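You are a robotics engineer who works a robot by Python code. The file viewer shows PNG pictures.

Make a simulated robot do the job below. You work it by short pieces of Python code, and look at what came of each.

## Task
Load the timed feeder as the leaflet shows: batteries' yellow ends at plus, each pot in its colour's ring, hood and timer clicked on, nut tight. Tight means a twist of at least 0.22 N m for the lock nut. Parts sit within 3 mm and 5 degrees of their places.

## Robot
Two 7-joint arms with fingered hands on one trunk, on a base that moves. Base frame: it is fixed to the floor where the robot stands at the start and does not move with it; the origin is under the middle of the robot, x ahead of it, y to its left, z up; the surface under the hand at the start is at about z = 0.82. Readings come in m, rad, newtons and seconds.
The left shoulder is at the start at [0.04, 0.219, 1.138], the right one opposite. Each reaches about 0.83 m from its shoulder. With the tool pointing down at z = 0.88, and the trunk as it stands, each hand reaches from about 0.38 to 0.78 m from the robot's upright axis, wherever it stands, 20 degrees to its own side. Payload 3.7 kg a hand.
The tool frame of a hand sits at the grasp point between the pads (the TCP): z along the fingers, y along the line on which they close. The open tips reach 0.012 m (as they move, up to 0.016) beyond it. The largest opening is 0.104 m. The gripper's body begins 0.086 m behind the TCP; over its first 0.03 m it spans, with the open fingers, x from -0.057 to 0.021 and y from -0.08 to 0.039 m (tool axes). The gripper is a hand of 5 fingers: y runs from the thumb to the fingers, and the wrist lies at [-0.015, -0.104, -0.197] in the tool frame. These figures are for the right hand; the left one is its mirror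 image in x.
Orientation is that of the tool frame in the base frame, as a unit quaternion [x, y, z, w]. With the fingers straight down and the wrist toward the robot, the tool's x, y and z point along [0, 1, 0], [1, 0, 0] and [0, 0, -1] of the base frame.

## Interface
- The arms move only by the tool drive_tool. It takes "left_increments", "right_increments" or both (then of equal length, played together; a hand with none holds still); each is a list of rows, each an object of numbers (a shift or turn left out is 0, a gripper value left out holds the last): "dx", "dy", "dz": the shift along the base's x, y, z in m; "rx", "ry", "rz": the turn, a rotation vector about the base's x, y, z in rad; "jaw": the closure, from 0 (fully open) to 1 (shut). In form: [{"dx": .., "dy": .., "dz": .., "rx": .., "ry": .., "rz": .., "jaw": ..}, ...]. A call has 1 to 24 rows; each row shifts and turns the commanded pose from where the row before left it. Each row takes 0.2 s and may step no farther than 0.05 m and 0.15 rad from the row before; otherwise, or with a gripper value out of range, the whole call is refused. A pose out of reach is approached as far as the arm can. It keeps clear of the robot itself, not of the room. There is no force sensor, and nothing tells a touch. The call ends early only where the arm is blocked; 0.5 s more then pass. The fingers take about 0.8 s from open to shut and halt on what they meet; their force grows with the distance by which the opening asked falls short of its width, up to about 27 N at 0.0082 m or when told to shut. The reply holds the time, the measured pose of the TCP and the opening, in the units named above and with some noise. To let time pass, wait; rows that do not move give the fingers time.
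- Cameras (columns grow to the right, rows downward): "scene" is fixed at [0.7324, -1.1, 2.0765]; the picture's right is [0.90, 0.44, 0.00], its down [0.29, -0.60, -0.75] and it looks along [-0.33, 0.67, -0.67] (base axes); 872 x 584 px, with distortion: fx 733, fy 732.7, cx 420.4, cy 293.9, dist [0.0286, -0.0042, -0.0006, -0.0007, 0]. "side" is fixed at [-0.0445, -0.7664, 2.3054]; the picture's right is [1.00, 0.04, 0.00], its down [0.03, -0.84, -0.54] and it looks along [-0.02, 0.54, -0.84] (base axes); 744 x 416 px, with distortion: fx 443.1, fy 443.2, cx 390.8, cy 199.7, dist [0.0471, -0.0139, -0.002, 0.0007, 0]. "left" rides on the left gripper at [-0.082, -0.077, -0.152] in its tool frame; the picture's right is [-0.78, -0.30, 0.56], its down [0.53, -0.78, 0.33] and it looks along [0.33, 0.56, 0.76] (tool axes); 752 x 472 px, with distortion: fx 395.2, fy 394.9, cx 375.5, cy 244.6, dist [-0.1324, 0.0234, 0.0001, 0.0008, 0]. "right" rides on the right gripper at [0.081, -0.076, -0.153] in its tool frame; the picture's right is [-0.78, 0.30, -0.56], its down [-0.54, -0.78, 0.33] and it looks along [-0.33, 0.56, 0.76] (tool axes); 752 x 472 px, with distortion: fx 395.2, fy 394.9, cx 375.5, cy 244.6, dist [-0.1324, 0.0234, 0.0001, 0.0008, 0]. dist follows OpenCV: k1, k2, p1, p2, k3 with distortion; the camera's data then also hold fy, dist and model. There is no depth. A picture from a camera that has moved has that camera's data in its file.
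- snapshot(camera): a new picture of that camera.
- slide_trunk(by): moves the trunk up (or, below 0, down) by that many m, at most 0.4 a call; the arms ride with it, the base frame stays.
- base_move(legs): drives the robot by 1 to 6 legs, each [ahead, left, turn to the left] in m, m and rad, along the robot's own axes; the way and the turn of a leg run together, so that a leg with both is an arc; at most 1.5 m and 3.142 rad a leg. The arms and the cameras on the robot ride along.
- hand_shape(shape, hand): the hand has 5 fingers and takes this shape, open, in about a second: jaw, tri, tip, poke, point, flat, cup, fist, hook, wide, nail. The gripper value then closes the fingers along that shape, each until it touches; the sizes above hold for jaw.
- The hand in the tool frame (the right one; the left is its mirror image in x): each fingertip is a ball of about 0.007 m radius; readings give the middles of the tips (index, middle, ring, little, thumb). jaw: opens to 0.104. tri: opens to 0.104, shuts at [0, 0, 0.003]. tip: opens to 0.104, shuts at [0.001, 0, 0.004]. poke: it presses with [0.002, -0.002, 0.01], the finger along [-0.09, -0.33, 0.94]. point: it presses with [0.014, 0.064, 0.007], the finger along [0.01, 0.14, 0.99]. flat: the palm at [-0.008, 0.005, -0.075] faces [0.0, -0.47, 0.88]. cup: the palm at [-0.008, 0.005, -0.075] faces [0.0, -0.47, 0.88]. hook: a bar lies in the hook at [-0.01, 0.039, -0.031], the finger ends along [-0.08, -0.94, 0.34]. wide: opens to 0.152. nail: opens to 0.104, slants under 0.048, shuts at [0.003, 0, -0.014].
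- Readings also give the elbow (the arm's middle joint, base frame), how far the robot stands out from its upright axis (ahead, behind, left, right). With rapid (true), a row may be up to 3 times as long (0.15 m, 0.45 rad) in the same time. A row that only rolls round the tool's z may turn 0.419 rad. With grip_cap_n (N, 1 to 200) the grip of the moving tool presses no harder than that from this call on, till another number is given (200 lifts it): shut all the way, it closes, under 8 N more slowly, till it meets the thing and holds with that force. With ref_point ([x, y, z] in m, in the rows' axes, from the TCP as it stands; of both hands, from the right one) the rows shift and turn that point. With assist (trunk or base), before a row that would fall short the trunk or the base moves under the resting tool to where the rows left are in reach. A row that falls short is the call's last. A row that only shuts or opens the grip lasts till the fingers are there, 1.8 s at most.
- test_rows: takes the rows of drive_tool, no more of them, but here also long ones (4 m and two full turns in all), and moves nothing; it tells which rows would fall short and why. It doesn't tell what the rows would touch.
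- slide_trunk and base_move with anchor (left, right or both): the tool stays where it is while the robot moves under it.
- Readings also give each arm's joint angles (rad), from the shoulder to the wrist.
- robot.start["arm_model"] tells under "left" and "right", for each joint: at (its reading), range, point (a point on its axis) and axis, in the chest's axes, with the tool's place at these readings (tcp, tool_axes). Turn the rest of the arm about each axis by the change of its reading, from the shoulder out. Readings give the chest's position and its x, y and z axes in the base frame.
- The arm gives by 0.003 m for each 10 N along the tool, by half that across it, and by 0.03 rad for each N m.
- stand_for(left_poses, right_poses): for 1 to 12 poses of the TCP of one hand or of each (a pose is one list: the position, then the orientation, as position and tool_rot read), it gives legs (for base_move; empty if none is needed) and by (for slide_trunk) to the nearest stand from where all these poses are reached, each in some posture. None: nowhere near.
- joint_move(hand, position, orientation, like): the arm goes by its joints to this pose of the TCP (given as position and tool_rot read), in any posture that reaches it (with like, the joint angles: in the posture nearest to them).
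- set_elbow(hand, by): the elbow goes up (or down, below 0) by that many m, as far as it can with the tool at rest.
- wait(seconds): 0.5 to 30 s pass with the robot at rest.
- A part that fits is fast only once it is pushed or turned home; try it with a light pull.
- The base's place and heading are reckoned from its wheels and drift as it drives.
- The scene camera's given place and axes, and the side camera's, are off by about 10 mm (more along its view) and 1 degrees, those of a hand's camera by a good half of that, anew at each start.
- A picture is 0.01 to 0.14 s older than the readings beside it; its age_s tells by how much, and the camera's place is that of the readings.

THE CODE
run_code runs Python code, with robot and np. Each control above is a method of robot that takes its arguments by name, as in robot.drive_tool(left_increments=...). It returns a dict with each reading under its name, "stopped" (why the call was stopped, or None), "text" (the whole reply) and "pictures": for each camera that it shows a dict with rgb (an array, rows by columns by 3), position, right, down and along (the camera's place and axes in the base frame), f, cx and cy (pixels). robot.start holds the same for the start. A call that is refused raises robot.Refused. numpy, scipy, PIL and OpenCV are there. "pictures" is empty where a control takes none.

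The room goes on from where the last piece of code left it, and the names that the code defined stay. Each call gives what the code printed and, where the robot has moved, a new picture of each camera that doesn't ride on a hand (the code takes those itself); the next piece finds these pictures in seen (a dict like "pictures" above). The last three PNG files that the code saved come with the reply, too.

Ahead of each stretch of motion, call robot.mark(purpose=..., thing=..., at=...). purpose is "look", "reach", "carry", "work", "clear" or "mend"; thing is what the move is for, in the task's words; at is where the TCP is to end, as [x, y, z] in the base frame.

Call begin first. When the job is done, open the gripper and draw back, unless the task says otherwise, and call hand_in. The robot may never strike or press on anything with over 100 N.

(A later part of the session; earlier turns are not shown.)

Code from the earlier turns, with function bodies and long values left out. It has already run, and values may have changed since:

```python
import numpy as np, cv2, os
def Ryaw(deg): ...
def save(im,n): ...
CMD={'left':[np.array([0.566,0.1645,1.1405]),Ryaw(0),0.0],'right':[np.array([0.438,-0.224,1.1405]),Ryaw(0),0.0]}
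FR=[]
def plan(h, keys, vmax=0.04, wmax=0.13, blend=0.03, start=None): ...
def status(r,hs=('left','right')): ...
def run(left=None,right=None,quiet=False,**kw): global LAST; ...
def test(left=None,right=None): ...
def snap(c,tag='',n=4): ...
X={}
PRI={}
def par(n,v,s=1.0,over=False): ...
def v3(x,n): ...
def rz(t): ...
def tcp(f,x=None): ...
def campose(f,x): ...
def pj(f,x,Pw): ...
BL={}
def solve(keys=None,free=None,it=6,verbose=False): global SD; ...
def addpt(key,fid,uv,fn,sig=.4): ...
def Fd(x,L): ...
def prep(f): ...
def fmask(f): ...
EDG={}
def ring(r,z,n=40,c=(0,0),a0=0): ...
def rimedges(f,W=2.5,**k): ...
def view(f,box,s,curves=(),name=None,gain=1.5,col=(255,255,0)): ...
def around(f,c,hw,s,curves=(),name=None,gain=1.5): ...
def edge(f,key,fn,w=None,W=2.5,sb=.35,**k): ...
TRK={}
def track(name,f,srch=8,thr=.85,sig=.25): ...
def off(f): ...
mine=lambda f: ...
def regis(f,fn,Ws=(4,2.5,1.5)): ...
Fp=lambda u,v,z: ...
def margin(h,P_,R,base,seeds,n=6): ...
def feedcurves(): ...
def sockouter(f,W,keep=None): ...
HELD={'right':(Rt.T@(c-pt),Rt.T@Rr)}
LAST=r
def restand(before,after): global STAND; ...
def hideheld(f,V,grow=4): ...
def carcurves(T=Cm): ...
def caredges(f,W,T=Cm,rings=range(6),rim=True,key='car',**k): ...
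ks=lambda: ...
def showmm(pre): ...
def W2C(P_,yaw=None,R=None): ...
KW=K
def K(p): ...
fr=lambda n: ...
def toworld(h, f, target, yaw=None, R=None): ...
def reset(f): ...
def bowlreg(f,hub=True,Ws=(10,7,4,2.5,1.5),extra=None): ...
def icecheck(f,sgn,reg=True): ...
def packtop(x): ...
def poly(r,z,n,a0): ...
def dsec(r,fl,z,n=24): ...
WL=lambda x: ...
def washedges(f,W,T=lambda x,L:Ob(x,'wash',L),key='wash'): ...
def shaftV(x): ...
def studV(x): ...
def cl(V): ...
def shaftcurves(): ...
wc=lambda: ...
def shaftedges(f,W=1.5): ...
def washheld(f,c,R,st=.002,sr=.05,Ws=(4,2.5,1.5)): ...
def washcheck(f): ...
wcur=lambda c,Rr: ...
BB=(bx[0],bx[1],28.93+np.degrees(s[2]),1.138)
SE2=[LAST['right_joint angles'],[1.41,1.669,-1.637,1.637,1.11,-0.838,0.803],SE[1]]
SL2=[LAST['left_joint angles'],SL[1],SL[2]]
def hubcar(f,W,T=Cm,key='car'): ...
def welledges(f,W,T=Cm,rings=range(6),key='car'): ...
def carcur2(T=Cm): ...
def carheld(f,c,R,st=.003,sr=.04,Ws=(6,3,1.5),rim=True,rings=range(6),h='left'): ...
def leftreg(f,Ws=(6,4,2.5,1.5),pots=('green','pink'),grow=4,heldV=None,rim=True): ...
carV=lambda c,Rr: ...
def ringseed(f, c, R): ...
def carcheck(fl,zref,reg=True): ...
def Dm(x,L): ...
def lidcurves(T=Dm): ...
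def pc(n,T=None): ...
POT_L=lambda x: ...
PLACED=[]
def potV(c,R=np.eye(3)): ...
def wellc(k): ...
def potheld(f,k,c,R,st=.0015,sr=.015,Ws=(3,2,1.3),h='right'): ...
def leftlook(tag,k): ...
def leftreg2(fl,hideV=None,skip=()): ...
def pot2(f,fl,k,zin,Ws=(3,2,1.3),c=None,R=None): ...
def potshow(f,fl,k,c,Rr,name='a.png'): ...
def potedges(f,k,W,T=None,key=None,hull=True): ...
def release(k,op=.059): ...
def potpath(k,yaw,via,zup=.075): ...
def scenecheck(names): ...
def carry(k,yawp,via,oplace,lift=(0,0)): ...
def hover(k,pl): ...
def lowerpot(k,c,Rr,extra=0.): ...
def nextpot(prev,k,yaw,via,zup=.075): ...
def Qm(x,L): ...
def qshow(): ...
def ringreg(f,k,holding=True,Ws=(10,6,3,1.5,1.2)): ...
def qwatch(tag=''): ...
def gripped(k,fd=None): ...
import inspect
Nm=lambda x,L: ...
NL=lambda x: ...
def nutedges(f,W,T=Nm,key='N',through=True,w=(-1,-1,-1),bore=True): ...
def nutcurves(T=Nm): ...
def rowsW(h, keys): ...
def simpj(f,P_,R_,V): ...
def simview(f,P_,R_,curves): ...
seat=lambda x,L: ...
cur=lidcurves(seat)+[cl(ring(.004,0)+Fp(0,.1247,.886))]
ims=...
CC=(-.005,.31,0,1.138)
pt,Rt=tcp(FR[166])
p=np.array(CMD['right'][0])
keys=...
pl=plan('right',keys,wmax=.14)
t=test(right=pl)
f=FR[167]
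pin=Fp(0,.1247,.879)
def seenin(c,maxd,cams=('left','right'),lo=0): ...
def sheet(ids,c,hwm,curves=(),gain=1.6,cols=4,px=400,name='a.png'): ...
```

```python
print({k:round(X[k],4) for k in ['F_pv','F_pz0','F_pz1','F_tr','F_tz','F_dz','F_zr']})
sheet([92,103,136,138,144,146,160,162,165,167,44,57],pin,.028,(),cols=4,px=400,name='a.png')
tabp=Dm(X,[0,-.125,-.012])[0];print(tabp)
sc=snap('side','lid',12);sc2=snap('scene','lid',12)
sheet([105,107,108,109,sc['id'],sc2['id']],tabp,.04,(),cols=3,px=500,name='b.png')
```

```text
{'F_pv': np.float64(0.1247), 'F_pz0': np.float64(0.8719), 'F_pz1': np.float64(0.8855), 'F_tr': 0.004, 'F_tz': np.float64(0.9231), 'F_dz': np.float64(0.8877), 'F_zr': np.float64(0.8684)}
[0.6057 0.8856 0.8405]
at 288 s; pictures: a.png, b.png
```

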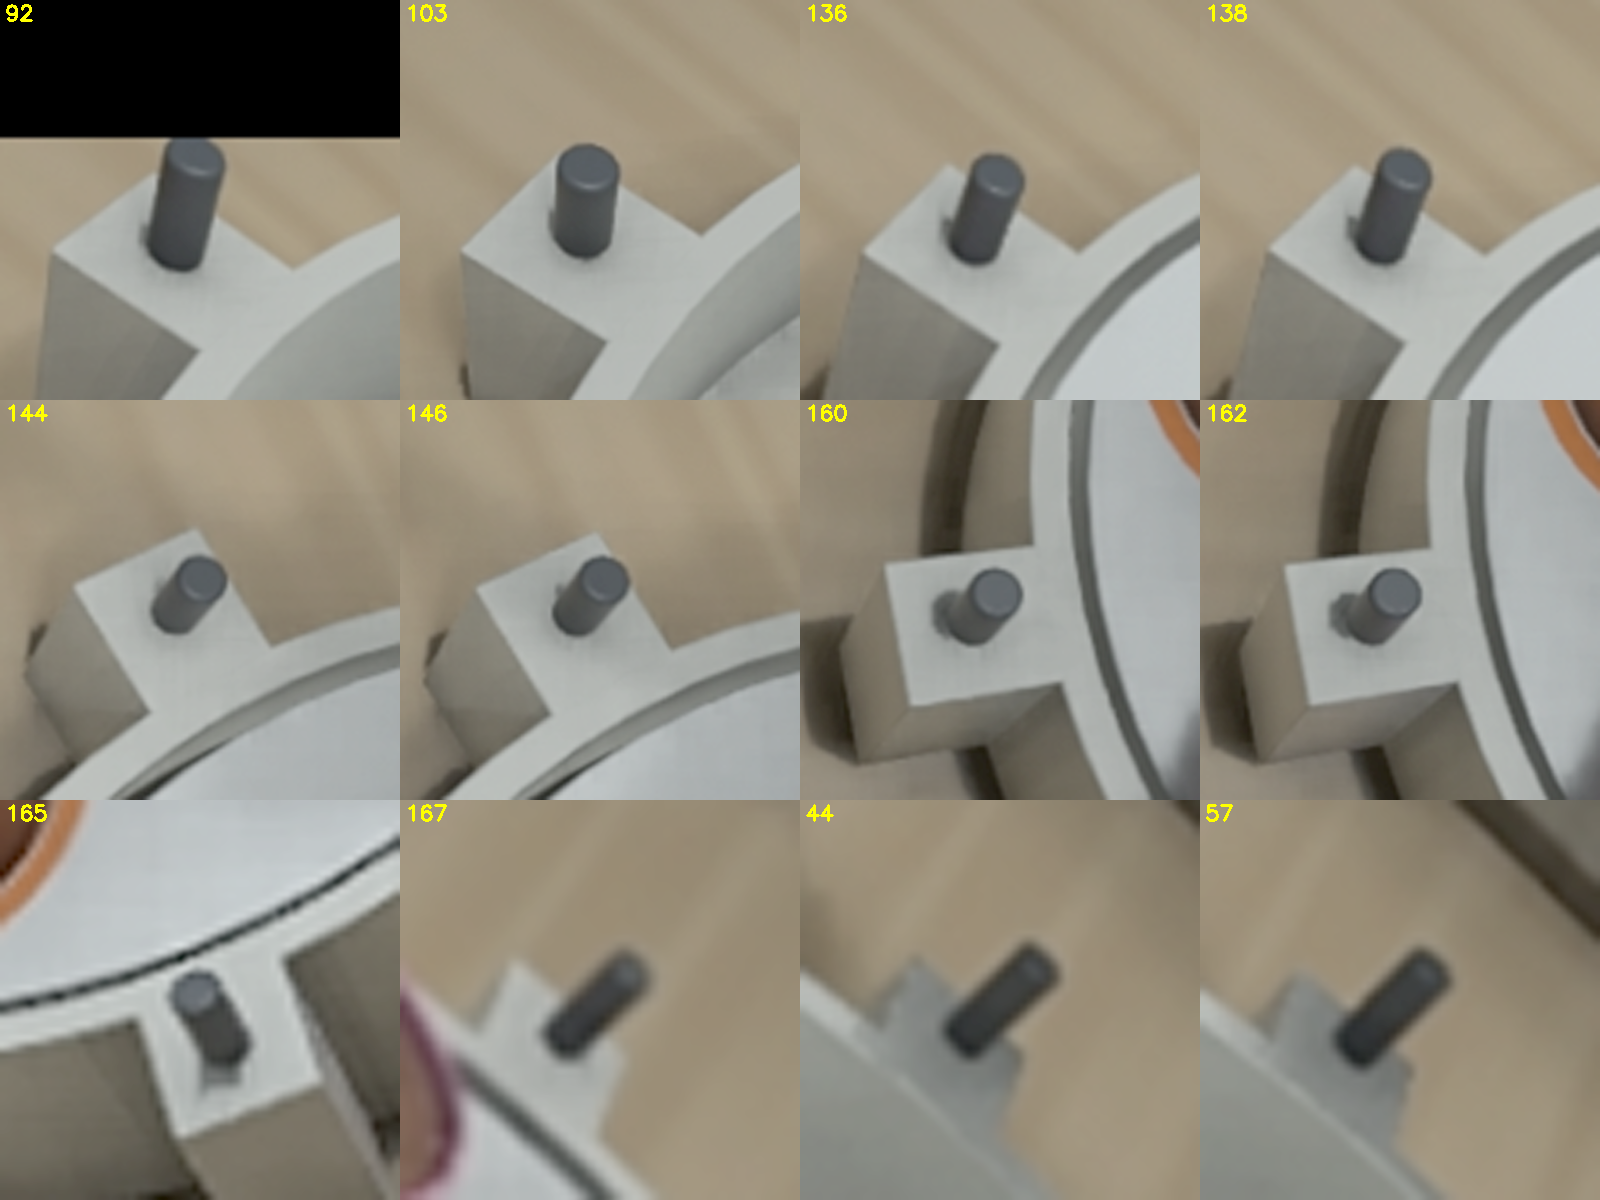

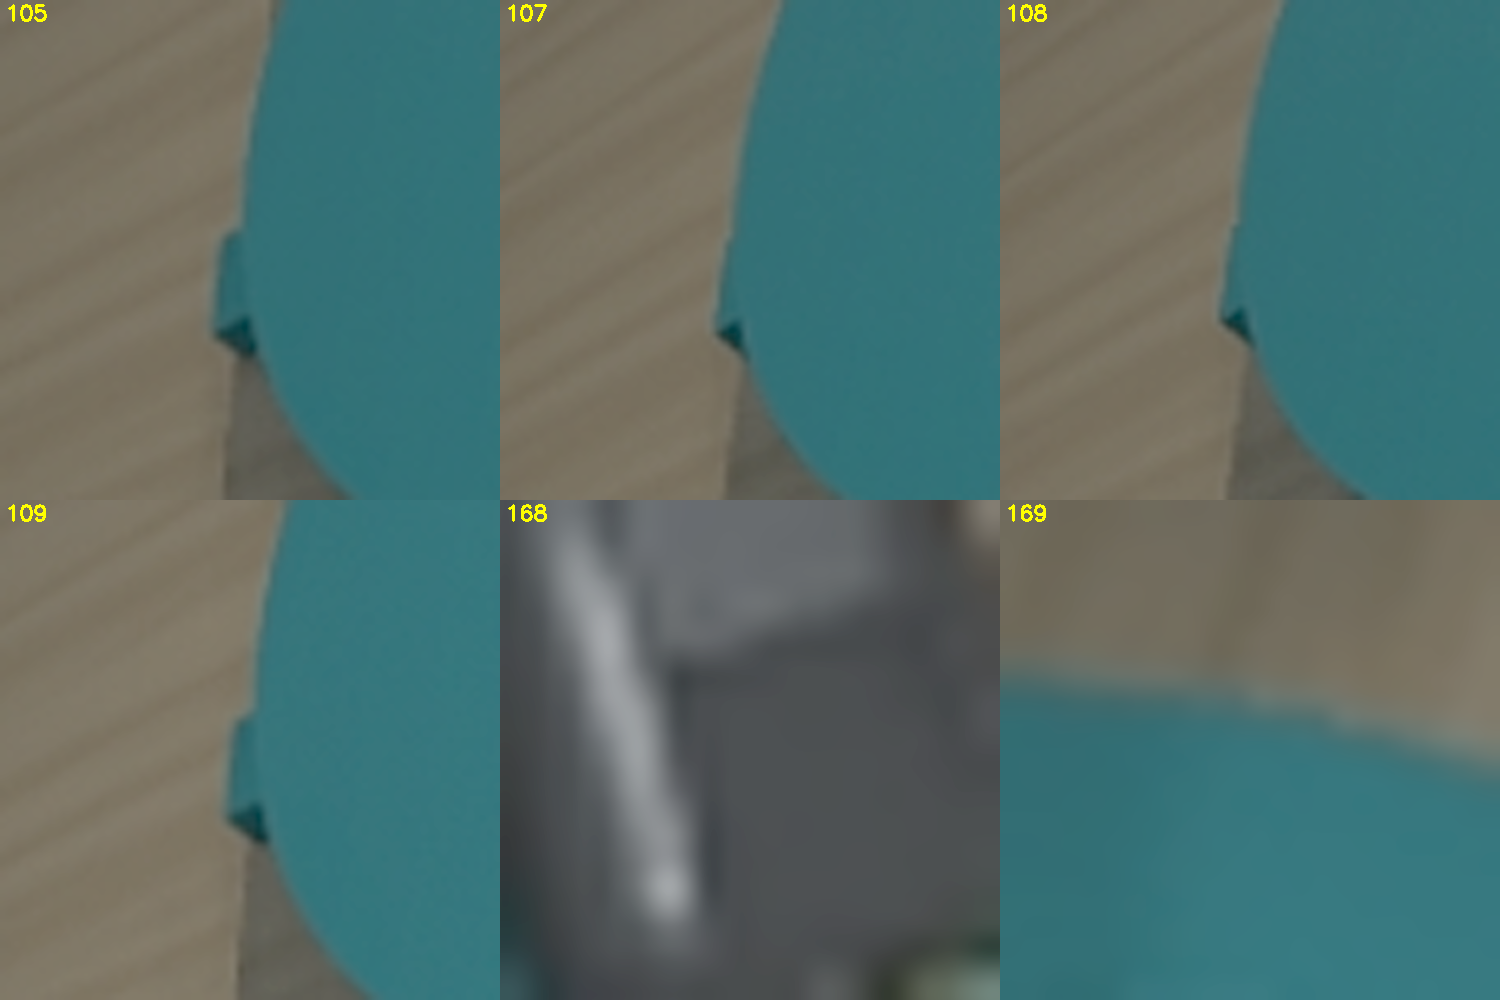

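```python
par('I_u',0,.002,True);par('I_v',.126,.003,True);par('I_r',.0034,.001,True);par('I_z',.886,.003,True)
PIN=lambda x:Fd(x,np.vstack([ring(x['I_r'],z,20,(x['I_u'],x['I_v'])) for z in(x['F_zr'],x['I_z'])]))
def pinedge(f,W): return edge(f,'pin',PIN,(-1,-1,-1),W,hull=True,step=1.5,sig=.5,minG=6)
pids=[103,136,138,144,146,160,162,165,167]
for W in (5,3,1.5,1.2):
    for i in pids: pinedge(FR[i],W)
    solve([('ed','pin',i) for i in pids if ('ed','pin',i) in BL],lambda n:n.startswith('I_'),5)
print({k:(round(X[k]*1e3,2),round(SD[k]*1e3,2)) for k in X if k.startswith('I_')},[round(float(np.sqrt(np.mean(BL[('ed','pin',i)][0](X)**2))),2) for i in pids])
pincurves=lambda:[cl(PIN(X)[:20]),cl(PIN(X)[20:])]
sheet(pids[:8],pin,.02,pincurves(),name='a.png')
# lid
for n,v,s in [('D_x',X['D_x'],.004),('D_y',X['D_y'],.004),('D_z',.8535,.003),('D_R',.116,.003),('D_th',X['D_th'],.1),('D_wc',.072,.003),('D_wr',.03,.003),('D_hr',.0165,.002),('D_hz',.018,.003),('D_t',.0235,.003),('D_br',.0048,.001)]: par(n,v,s,True)
LIDV=lambda x:np.vstack([ring(x['D_R'],z,96) for z in(0,-x['D_t'])])
KNOB=lambda x:np.vstack([ring(x['D_hr'],z,32) for z in(0,x['D_hz'])])
TW=(-2,1,1)
def lidedges(f,W,T=Dm,key='D',knob=True,bore=True,win=True,outer=True,keep=None,wwin=(2,-1,-1)):
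    if outer: edge(f,key+'o',lambda x:T(x,LIDV(x)),TW,W,hull=True,step=5,sig=.5,minG=5,keep=keep)
    if win: edge(f,key+'w',lambda x:T(x,ring(x['D_wr'],0,48,(x['D_wc'],0))),(0,-1,-1),min(W,4),closed=True,step=3,minG=5,sb=.3)
    if bore: edge(f,key+'b',lambda x:T(x,ring(x['D_br'],x['D_hz'],20)),(0,-1,-1),min(W,2.5),closed=True,step=1.2,minG=5,sb=.2)
    if knob: edge(f,key+'k',lambda x:T(x,ring(x['D_hr'],x['D_hz'],32)),None,min(W,2),closed=True,step=2,minG=3,sb=.3)
lids=[79,105,107,108,109,167,63,74]
for W in (4,2.5,1.5):
    for i in lids: lidedges(FR[i],W,bore=i not in(167,63,74),knob=i not in(167,63,74),win=i not in(167,63,74))
    solve([k for i in lids for k in mine(FR[i]) if str(k[1]) in('Do','Dw','Db','Dk')],lambda n:n.startswith('D_'),5)
print({k:(round(X[k]*1e3,2),round(SD[k]*1e3,2)) for k in X if k.startswith('D_')},np.degrees(X['D_th']))
sheet([79,105,109,63,74,167],np.array([X['D_x'],X['D_y'],X['D_z']]),.14,lidcurves(),cols=3,px=520,name='b.png')
```

```text
{'I_u': (np.float64(-0.01), np.float64(0.03)), 'I_v': (np.float64(126.5), np.float64(0.02)), 'I_r': (np.float64(3.49), np.float64(0.06)), 'I_z': (np.float64(883.97), np.float64(0.08))} [0.33, 0.6, 0.65, 0.26, 0.27, 0.31, 0.32, 0.31, 0.56]
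{'D_x': (np.float64(619.37), np.float64(0.12)), 'D_y': (np.float64(761.67), np.float64(0.07)), 'D_z': (np.float64(853.34), np.float64(0.13)), 'D_R': (np.float64(115.35), np.float64(0.15)), 'D_th': (np.float64(3233.49), np.float64(1.23)), 'D_wc': (np.float64(71.79), np.float64(0.15)), 'D_wr': (np.float64(29.81), np.float64(0.13)), 'D_hr': (np.float64(16.49), np.float64(0.17)), 'D_hz': (np.float64(18.15), np.float64(0.13)), 'D_t': (np.float64(22.77), np.float64(0.2)), 'D_br': (np.float64(4.54), np.float64(0.15))} 185.26532320326416
at 288 s; pictures: a.png, b.png
```

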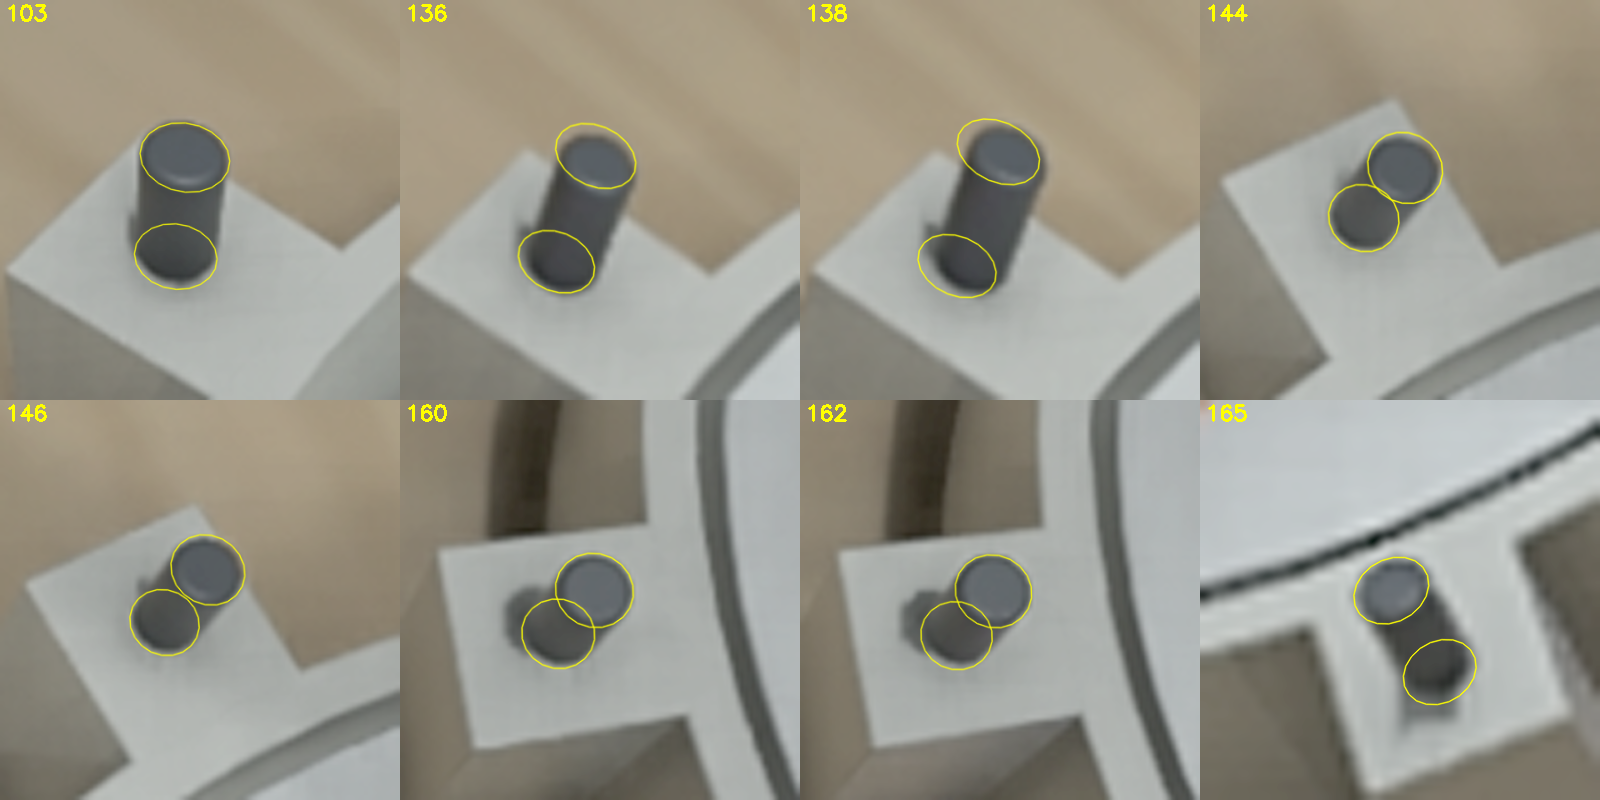

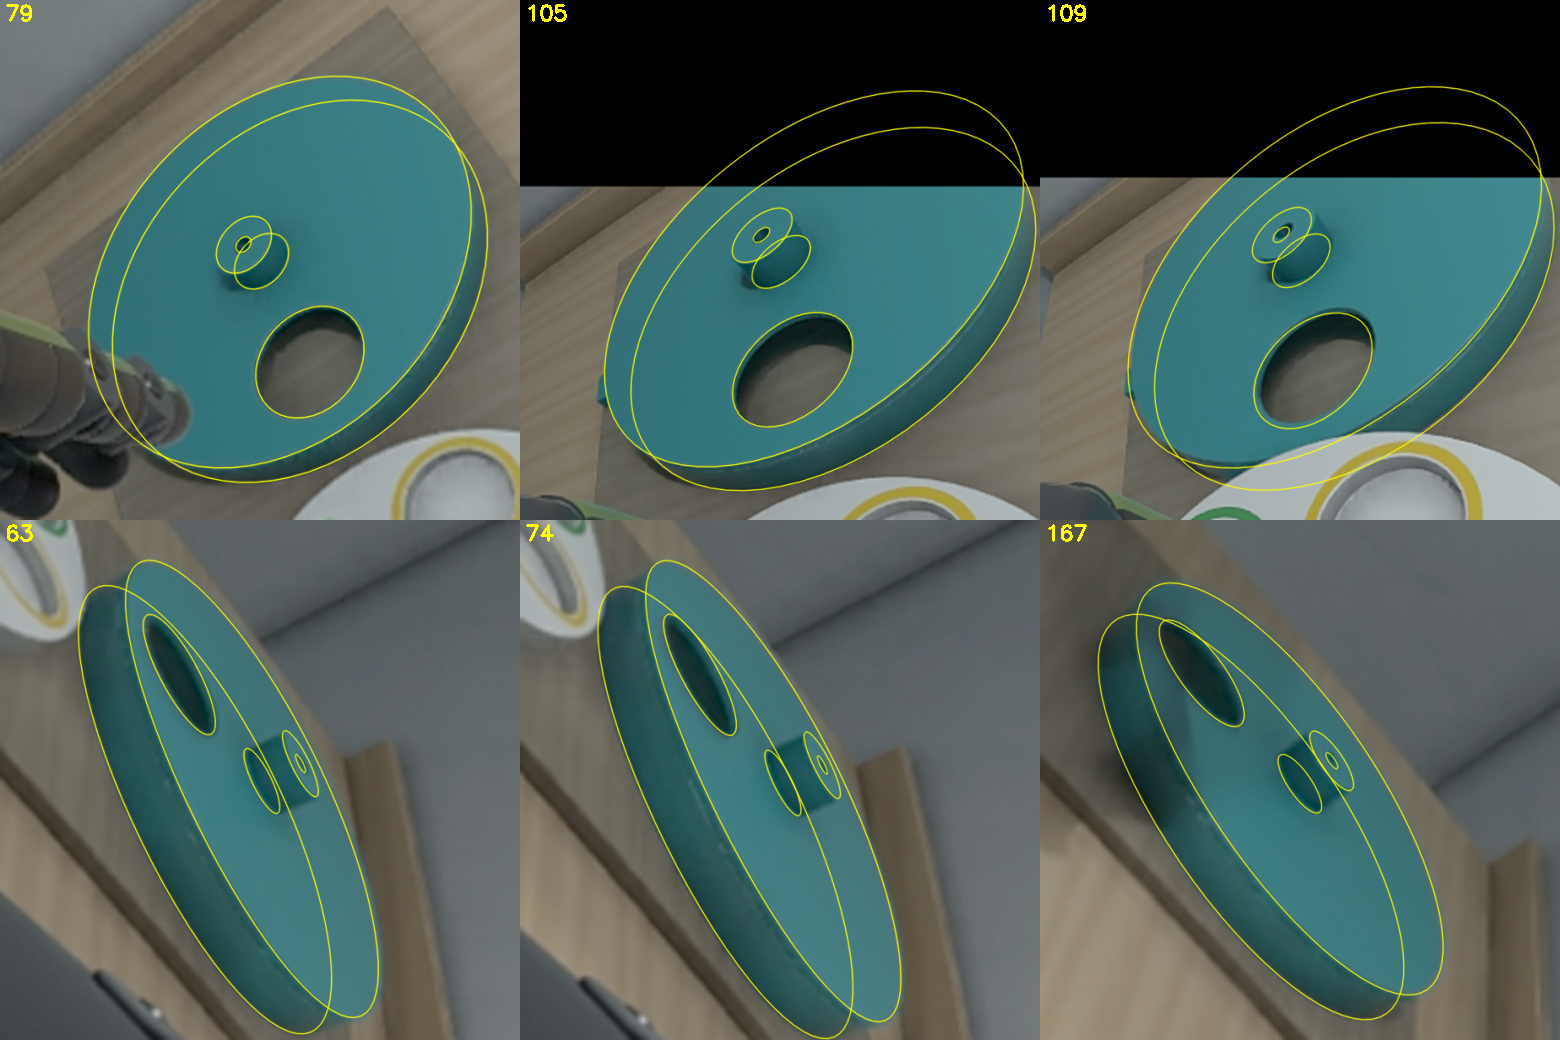

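```python
x0,y0,h0=LAST['robot x, y, heading'];pt_,_=W2C((-.007,.31,0),0);h1=-X['s1_2']
th=h1-h0;d=rz(-h0)[:2,:2]@(pt_[:2]-[x0,y0])
V=np.array([[np.sin(th),-(1-np.cos(th))],[1-np.cos(th),np.sin(th)]])/th
al=np.linalg.solve(V,d);print(d,al,th)
robot.mark(purpose='reach',thing='lid',at=[float(v) for v in CMD['left'][0]])
before=LAST
r=robot.base_move(legs=[[float(al[0]),float(al[1]),float(th)]],anchor='both');LAST=r
print(r['text'][:1500]);status(r)
```

```text
[0.05   0.0956] [0.0253 0.106 ] -0.494371609530627
t: 293.0
left_position: [0.4749, 0.5766, 1.0336]
left_tool_rot: [0.978, 0.209, 0.0, 0.0]
left_opening: 0.0504
left_shape: tri
left_fingertips: [[-0.0089, 0.0315, 0.0036], [0.0086, 0.0328, 0.0047], [0.0256, -0.007, -0.0563], [0.0357, -0.0073, -0.0607], [-0.0002, -0.0335, 0.0035]]
left_joint angles: [1.169, 0.977, -0.681, 1.658, 1.721, -1.574, -0.515]
left_elbow: [0.215, 0.7909, 1.08]
right_position: [0.4948, 0.0553, 0.9659]
right_tool_rot: [-0.077, 0.997, 0.002, -0.003]
right_opening: 0.0227
right_shape: tri
right_fingertips: [[0.0083, 0.0165, 0.0041], [-0.009, 0.0161, 0.0033], [-0.0255, -0.0057, -0.065], [-0.0374, -0.0054, -0.0697], [0.0006, -0.0224, 0.0038]]
right_joint angles: [1.738, 0.874, -1.77, 1.281, 2.334, -1.408, -1.408]
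right_elbow: [0.2454, -0.1356, 1.1713]
trunk travel left (down, up): [-0.377, 0.095]
robot x, y, heading: [-0.0094, 0.3141, -0.012]
stands out: [0.585, 0.358, 0.552, 0.517]
chest position: [-0.0048, 0.3163, 1.1393]
chest axes: [[0.9999, -0.0113, -0.0022], [0.0113, 0.9999, 0.0], [0.0022, 0.0, 1.0]]
left pos [0.4749 0.5766 1.0336] err mm [ 8.8 -6.4  3.6] rot err deg [ 0.    0.   -1.31] open 0.0504 q [1.169, 0.977, -0.681, 1.658, 1.721, -1.574, -0.515]
right pos [0.4948 0.0553 0.9659] err mm [-5.3 -7.9  3.9] rot err deg [ 0.2   0.36 -1.6 ] open 0.0227 q [1.738, 0.874, -1.77, 1.281, 2.334, -1.408, -1.408]
at 293 s; pictures: scene, side
```

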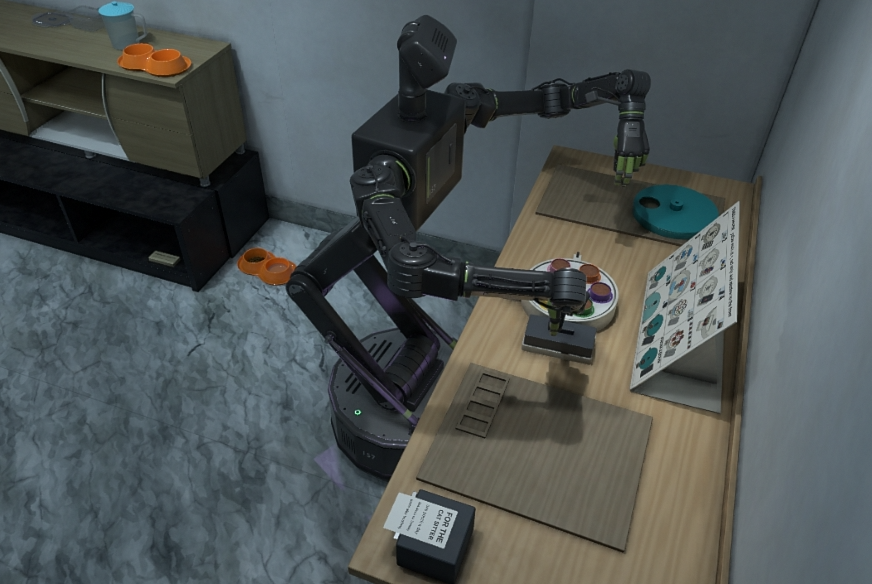

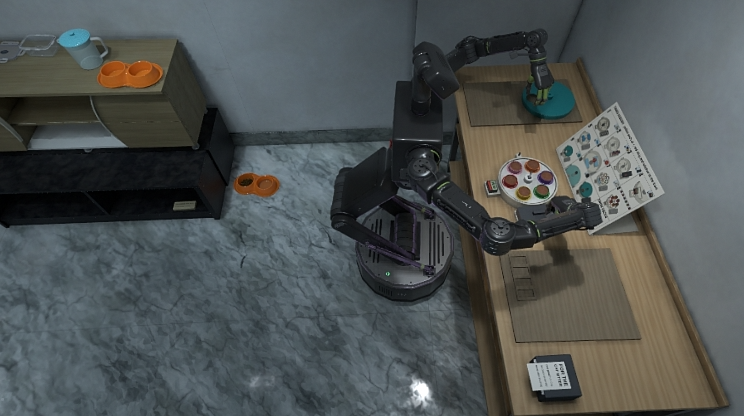

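```python
old={h:CMD[h][0].copy() for h in CMD};oldR=CMD['left'][1].copy()
restand(before,r)
D=CMD['left'][1]@oldR.T;t=CMD['left'][0]-D@old['left']
s1=v3(X,'s1_');Rs=rz(s1[2])@D.T;tt=np.array([s1[0],s1[1],0])-Rs@t
for i,v in enumerate([tt[0],tt[1],np.arctan2(Rs[1,0],Rs[0,0])]): par(f's2_{i}',v,.02,True)
print(v3(X,'s2_'))
fr_=snap('right','stand C',8);fl_=snap('left','stand C',8)
free=lambda n:n.startswith('s2_') or n.startswith(f"f{fr_['id']}_") or n.startswith(f"f{fl_['id']}_")
for f in(fr_,fl_):
    prep(f)
    for q in PLACED: hideheld(f,potV(wellc(q)),4)
    print(sum(track(k,f,14,.8) for k in TRK))
solve(mine(fr_)+mine(fl_),free,4)
for W in (5,3,1.5,1.2):
    for f in(fr_,fl_): rimedges(f,W);sockouter(f,W);pinedge(f,min(W,3));caredges(f,min(W,3),Qm,rim=False,key='Hr')
    solve(mine(fr_)+mine(fl_),free,4)
print(v3(X,'s2_'),[round(SD[f's2_{i}'],5) for i in range(3)])
for f in(fr_,fl_): off(f);print({q[1]:(len(BL[q][0](X)),round(float(np.sqrt(np.mean(BL[q][0](X)**2))),2)) for q in mine(f) if q[0]=='ed'})
view(fr_,(0,0,752,472),2,[feedcurves()[0]]+pincurves()+lidcurves(),'r.png');view(fl_,(0,0,752,472),2,[feedcurves()[0]]+pincurves(),'l.png')
```

```text
-1.275169553515864 [-0.0068  0.0044  0.    ]
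left pos [0.4749 0.5766 1.0336] err mm [ 2.7 -0.3  3.6] rot err deg [ 0.    0.   -0.04] open 0.0504 q [1.169, 0.977, -0.681, 1.658, 1.721, -1.574, -0.515]
right pos [0.4948 0.0553 0.9659] err mm [ 0.3 -1.2  3.9] rot err deg [ 0.2   0.36 -0.33] open 0.0227 q [1.738, 0.874, -1.77, 1.281, 2.334, -1.408, -1.408]
[ 0.0063 -0.0087  0.0146]
0
3
[ 0.0093 -0.0236  0.0219] [np.float64(0.00088), np.float64(0.00099), np.float64(0.00145)]
170 stand C tcp [0.5023 0.039  0.9661] yaw 100.12 tcp-cmd [-0.1 -4.7  4.1] [ 0.44  0.4  -0.3 ] read-cmd [ 0.3 -1.2  3.9]
{'rimo': (26, 0.59), 'rimi': (14, 0.57), 'socko': (40, 0.38), 'pin': (25, 0.56)}
171 stand C tcp [0.4723 0.5674 1.0316] yaw -64.53 tcp-cmd [3.6 3.9 1.6] [0.06 0.49 0.06] read-cmd [ 2.8 -0.2  3.6]
{'rimo': (54, 0.51), 'rimi': (53, 0.45), 'socko': (17, 0.74), 'pin': (10, 0.49), 'Hr3': (5, 0.5), 'Hr4': (17, 0.23), 'Hr5': (13, 0.65)}
at 293 s; pictures: r.png, l.png
```

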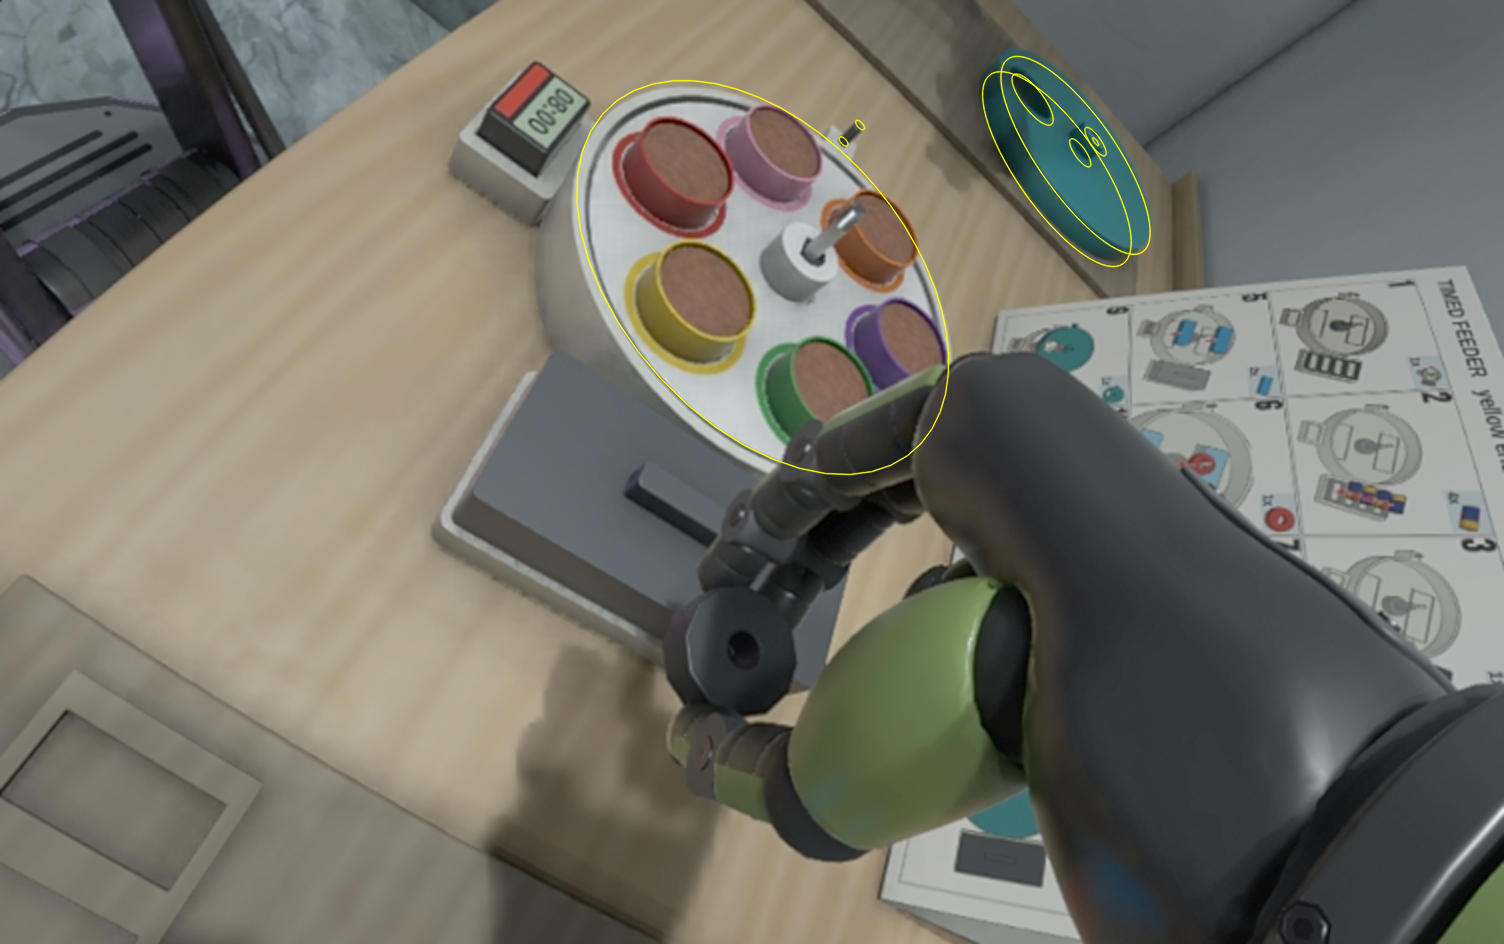

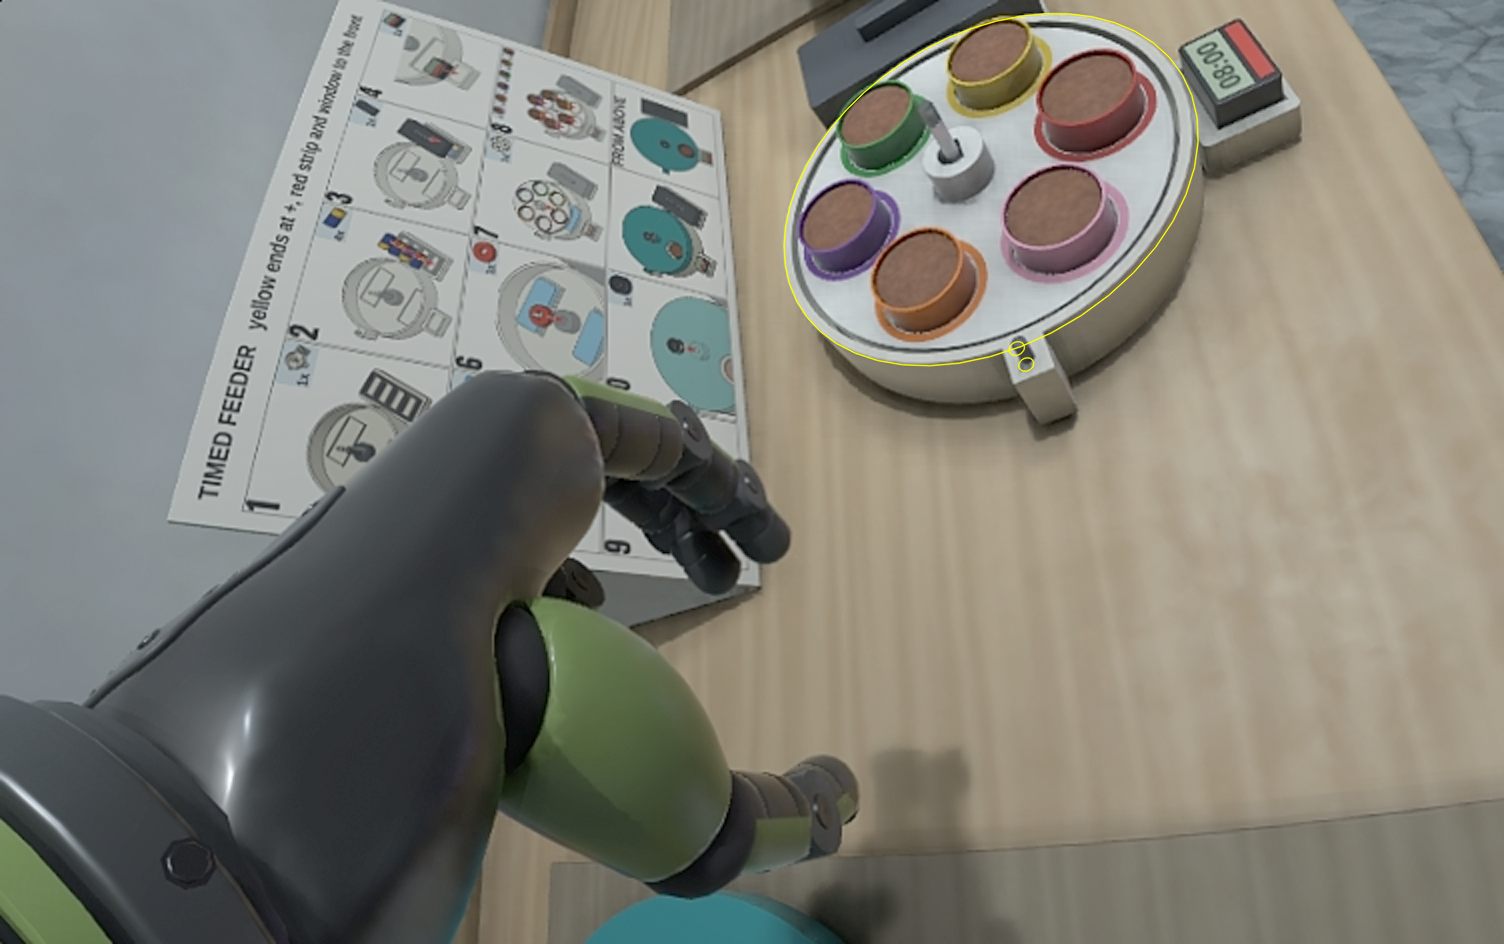

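```python
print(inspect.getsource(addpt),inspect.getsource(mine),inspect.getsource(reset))
for f in(fr_,fl_):
    for k in mine(f): BL.pop(k);EDG.pop(k,None)
    for n in X:
        if n.startswith(f"f{f['id']}_"): X[n]=0.
for i in range(3): X[f's2_{i}']=PRI[f's2_{i}'][0]
def flowpts(ref,f,P3,key='Hf',sig=1.):
    g0=cv2.cvtColor(ref['rgb'].astype(np.uint8),cv2.COLOR_RGB2GRAY);g1=cv2.cvtColor(f['rgb'].astype(np.uint8),cv2.COLOR_RGB2GRAY)
    u0=pj(ref,X,P3).astype(np.float32);u1,st,er=cv2.calcOpticalFlowPyrLK(g0,g1,u0[:,None],None,winSize=(17,17),maxLevel=2);u1=u1[:,0];ok=st.ravel()>0
    print(np.round(u1-u0,1).tolist())
    BL[('pt',key,f['id'])]=(lambda x:(pj(f,x,P3[ok])-u1[ok]).ravel(),sig)
P3=np.array([wellc(q)+[0,0,X['pot_h']] for q in('red','pink','yellow','orange')]+[Fp(0,.1265,.88),Fp(-.142,0,.875),Fp(0,0,.8877)])
flowpts(FR[167],fr_,P3);flowpts(FR[165],fl_,P3)
solve([('pt','Hf',f['id']) for f in(fr_,fl_)],free,5);print(v3(X,'s2_'));off(fr_);off(fl_)
for f in(fr_,fl_): BL.pop(('pt','Hf',f['id']))
for W in (3,1.5,1.2):
    for f in(fr_,fl_): rimedges(f,W);sockouter(f,W);pinedge(f,min(W,3));caredges(f,min(W,3),Qm,rim=False,key='Hr')
    solve(mine(fr_)+mine(fl_),free,4)
print(v3(X,'s2_'),[round(SD[f's2_{i}'],5) for i in range(3)])
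for f in(fr_,fl_): off(f);print({q[1]:(len(BL[q][0](X)),round(float(np.sqrt(np.mean(BL[q][0](X)**2))),2)) for q in mine(f) if q[0]=='ed'})
view(fr_,(200,0,620,260),3,[feedcurves()[0]]+pincurves()+lidcurves(),'r.png');view(fl_,(380,0,660,220),4,[feedcurves()[0]]+pincurves(),'l.png')
```

```text
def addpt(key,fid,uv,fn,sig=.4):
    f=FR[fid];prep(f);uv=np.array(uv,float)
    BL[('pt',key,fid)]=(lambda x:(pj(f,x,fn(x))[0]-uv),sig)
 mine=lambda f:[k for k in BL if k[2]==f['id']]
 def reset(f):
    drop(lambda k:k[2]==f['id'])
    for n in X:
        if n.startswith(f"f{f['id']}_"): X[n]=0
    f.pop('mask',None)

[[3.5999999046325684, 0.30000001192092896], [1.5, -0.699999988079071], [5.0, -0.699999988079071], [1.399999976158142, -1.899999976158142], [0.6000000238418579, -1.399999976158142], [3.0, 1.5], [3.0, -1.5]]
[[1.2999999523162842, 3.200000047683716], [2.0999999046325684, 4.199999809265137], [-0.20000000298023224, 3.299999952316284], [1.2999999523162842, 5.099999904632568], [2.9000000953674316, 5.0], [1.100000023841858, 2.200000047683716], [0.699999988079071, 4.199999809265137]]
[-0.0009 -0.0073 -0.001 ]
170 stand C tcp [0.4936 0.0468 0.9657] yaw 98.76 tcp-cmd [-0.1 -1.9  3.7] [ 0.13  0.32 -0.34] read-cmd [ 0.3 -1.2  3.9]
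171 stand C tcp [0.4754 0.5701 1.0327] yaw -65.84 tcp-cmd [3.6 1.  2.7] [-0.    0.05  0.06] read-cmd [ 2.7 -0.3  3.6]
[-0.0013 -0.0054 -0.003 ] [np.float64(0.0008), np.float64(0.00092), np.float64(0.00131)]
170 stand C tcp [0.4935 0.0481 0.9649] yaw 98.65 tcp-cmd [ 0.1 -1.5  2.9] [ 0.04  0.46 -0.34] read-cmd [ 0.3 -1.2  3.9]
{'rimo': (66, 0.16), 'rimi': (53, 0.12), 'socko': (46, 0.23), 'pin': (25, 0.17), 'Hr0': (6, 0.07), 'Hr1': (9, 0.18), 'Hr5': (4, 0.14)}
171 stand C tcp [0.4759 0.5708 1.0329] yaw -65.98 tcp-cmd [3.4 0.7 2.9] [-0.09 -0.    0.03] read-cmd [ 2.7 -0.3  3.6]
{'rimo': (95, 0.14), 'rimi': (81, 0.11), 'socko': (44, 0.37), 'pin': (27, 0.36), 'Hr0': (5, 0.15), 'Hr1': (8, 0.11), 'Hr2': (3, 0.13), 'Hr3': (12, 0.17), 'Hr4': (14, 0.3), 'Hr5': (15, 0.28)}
at 293 s; pictures: r.png, l.png
```

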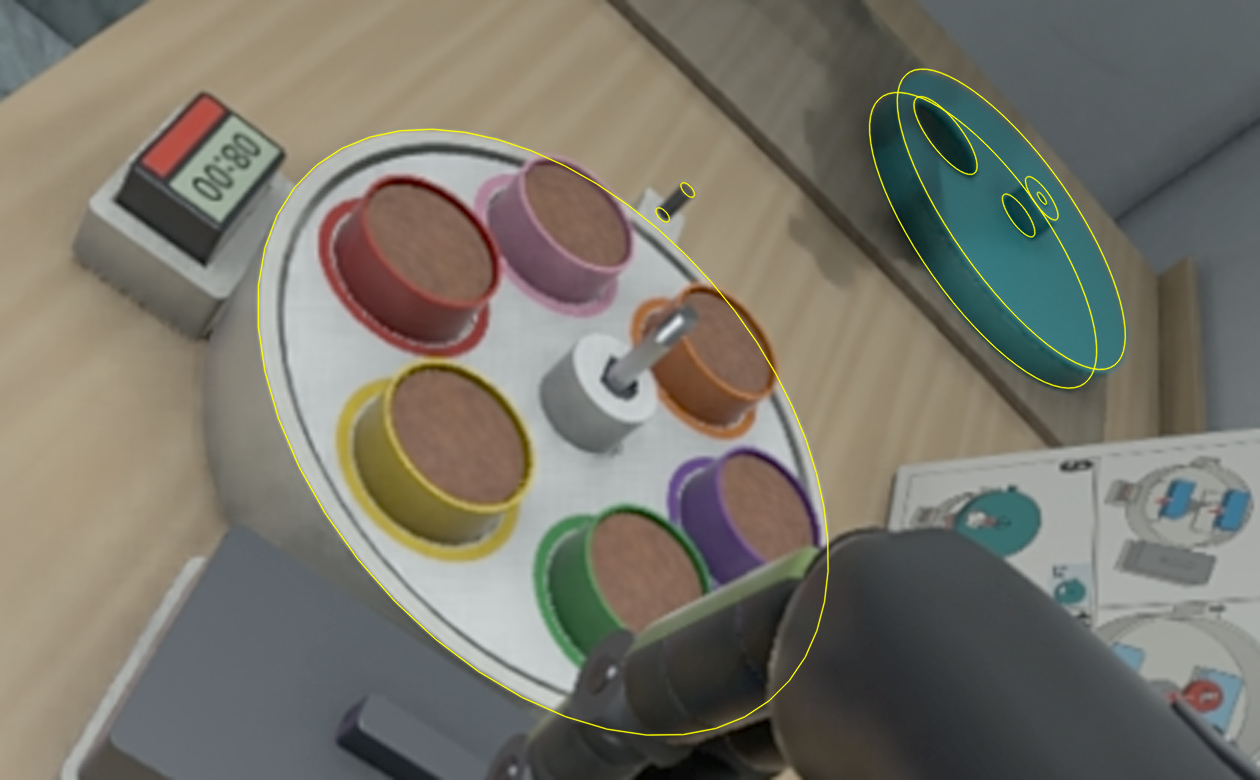

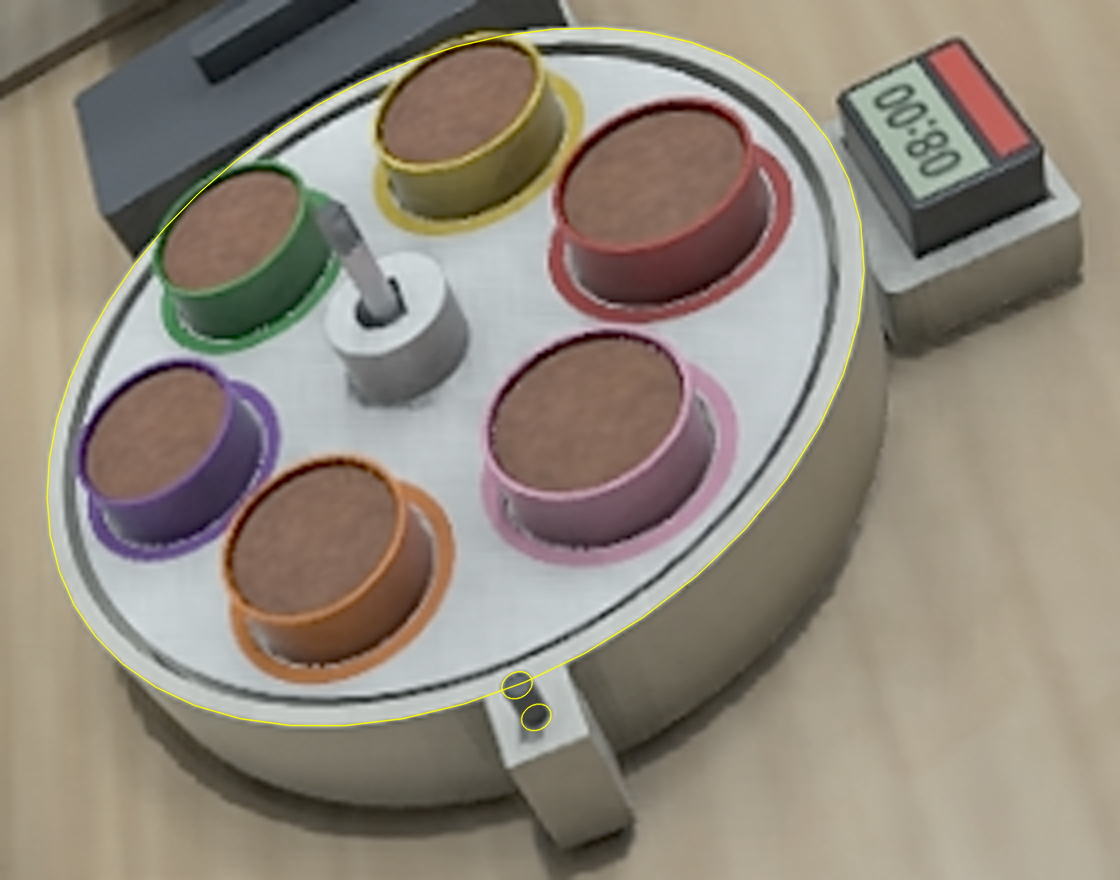

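```python
sockc=feedcurves()
cur=lidcurves(seat)+pincurves()+[c_ for c_ in sockc[1:2]]
ims=[simview(fl_,Fp(0,0,.906),Ryaw(y),cur+sockc) for y in(-10,-25,-40,-55)]
save(np.vstack([np.hstack(ims[:2]),np.hstack(ims[2:])]),'a.png')
CC=(-.0097,.3087,-.8,1.139)
for y in(-10,-25,-40,-55): print('left',y,margin('left',(.619,.761,.868),Ryaw(y-4.5),CC,SL2+[LAST['left_joint angles']]),margin('left',Fp(0,0,.906),Ryaw(y),CC,SL2+[LAST['left_joint angles']]))
```

```text
left -10 0.65 0.51
left -25 0.41 0.65
left -40 -1.0 0.68
left -55 -1.0 0.74
at 293 s; pictures: a.png
```

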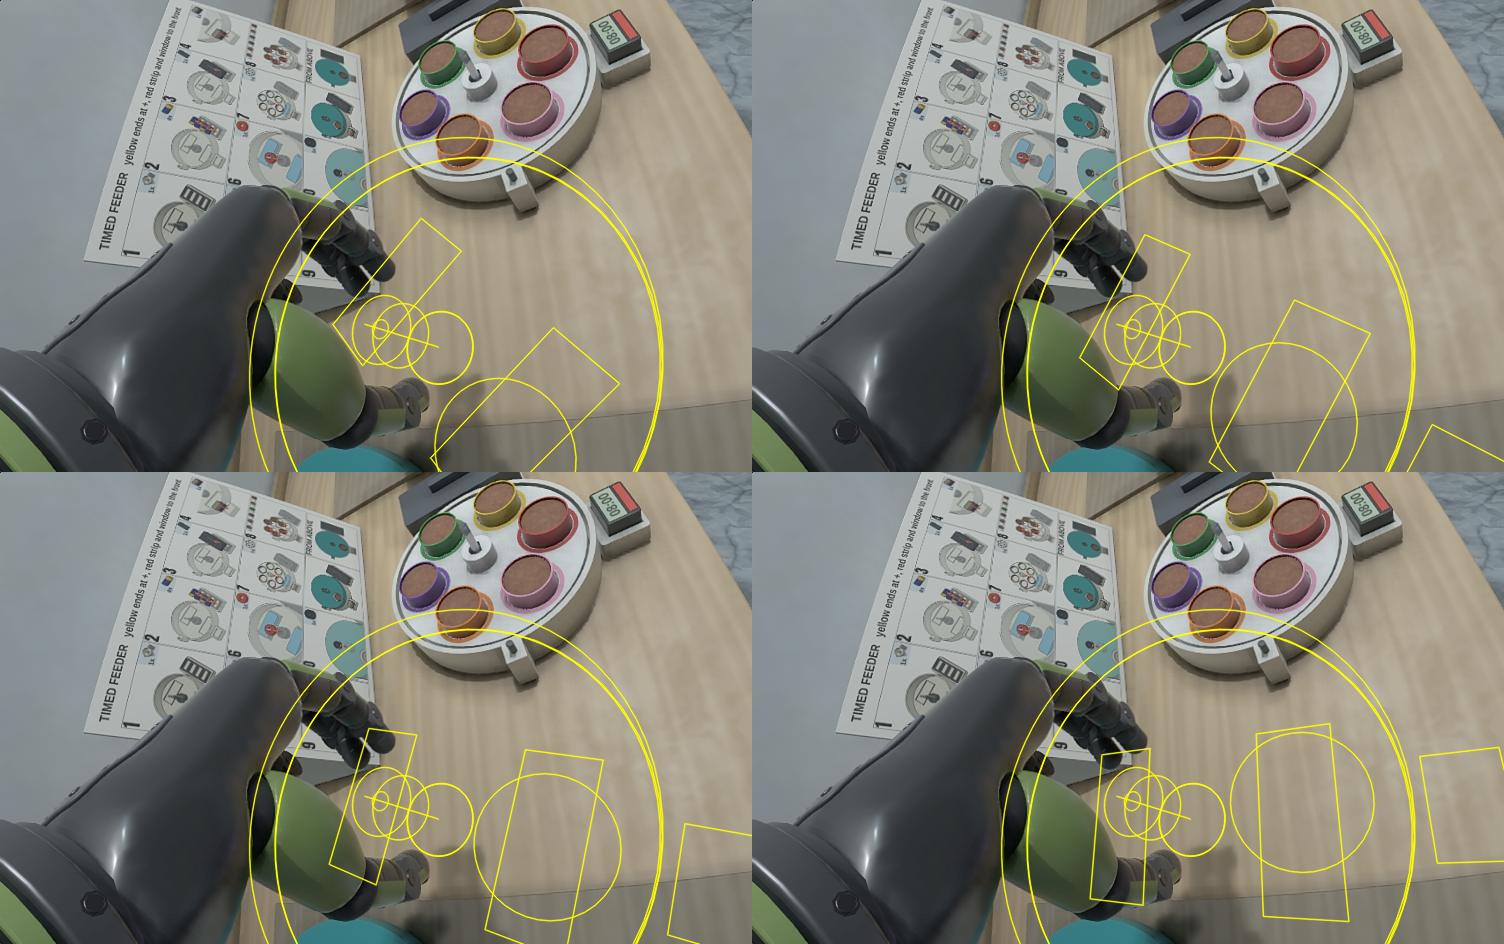

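```python
YP=-18;YL=YP-(np.degrees(X['F_th'])+180-np.degrees(X['D_th']));print(YL)
g=np.array([X['D_x'],X['D_y'],0])+Ryaw(YL)@[0,.002,0]-[.001,.002,0]
keys=[KW(g+[-.03,-.04,.945],YL-6,None,.045),KW(g+[0,0,.905],YL,None,.032),KW(g+[0,0,.885],YL,None,.02),KW(g+[0,0,.8695],YL,None,.010)]
pl=plan('left',keys,wmax=.13);t=test(left=pl)
if 'short' not in t['text']:
    robot.mark(purpose='reach',thing='lid',at=[float(v) for v in pl[-1][0]])
    r=run(left=pl)
    f=snap('left','lid down',6);regis(f,lambda f,W:lidedges(f,W,knob=False),(10,6,3,1.5));pt,Rt=tcp(f)
    print('lid in tool',np.round(Rt.T@(np.array([X['D_x'],X['D_y'],X['D_z']])-pt)*1e3,1),{q[1]:(len(BL[q][0](X)),round(float(np.sqrt(np.mean(BL[q][0](X)**2))),2)) for q in mine(f) if q[0]=='ed'})
    view(f,(0,0,752,472),2,lidcurves(),'l.png')
```

```text
-22.466931659705153
12 rows: every row is in reach
left fingertips at the last pose, as now bent (base frame): [[0.648, 0.745, 0.868], [0.656, 0.762, 0.868], [0.625, 0.792, 0.928], [0.629, 0.802, 0.934], [0.592, 0.778, 0.869]]
t 296.4 rows 12
left pos [0.6211 0.7666 0.8718] err mm [1.8 0.5 2.3] rot err deg [-0.35 -0.1  -0.29] open 0.0504 q [1.073, 0.833, -0.702, 0.846, 1.36, -1.141, -0.606]
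172 lid down tcp [0.6211 0.7594 0.8708] yaw -22.52 tcp-cmd [0.8 0.5 1.3] [-0.45 -0.07 -0.05] read-cmd [1.8 0.5 2.3]
lid in tool [ 1.6 -2.5 17.5] {'Do': (115, 0.12), 'Dw': (86, 0.51), 'Db': (45, 0.23)}
at 296 s; pictures: scene, side, l.png
```

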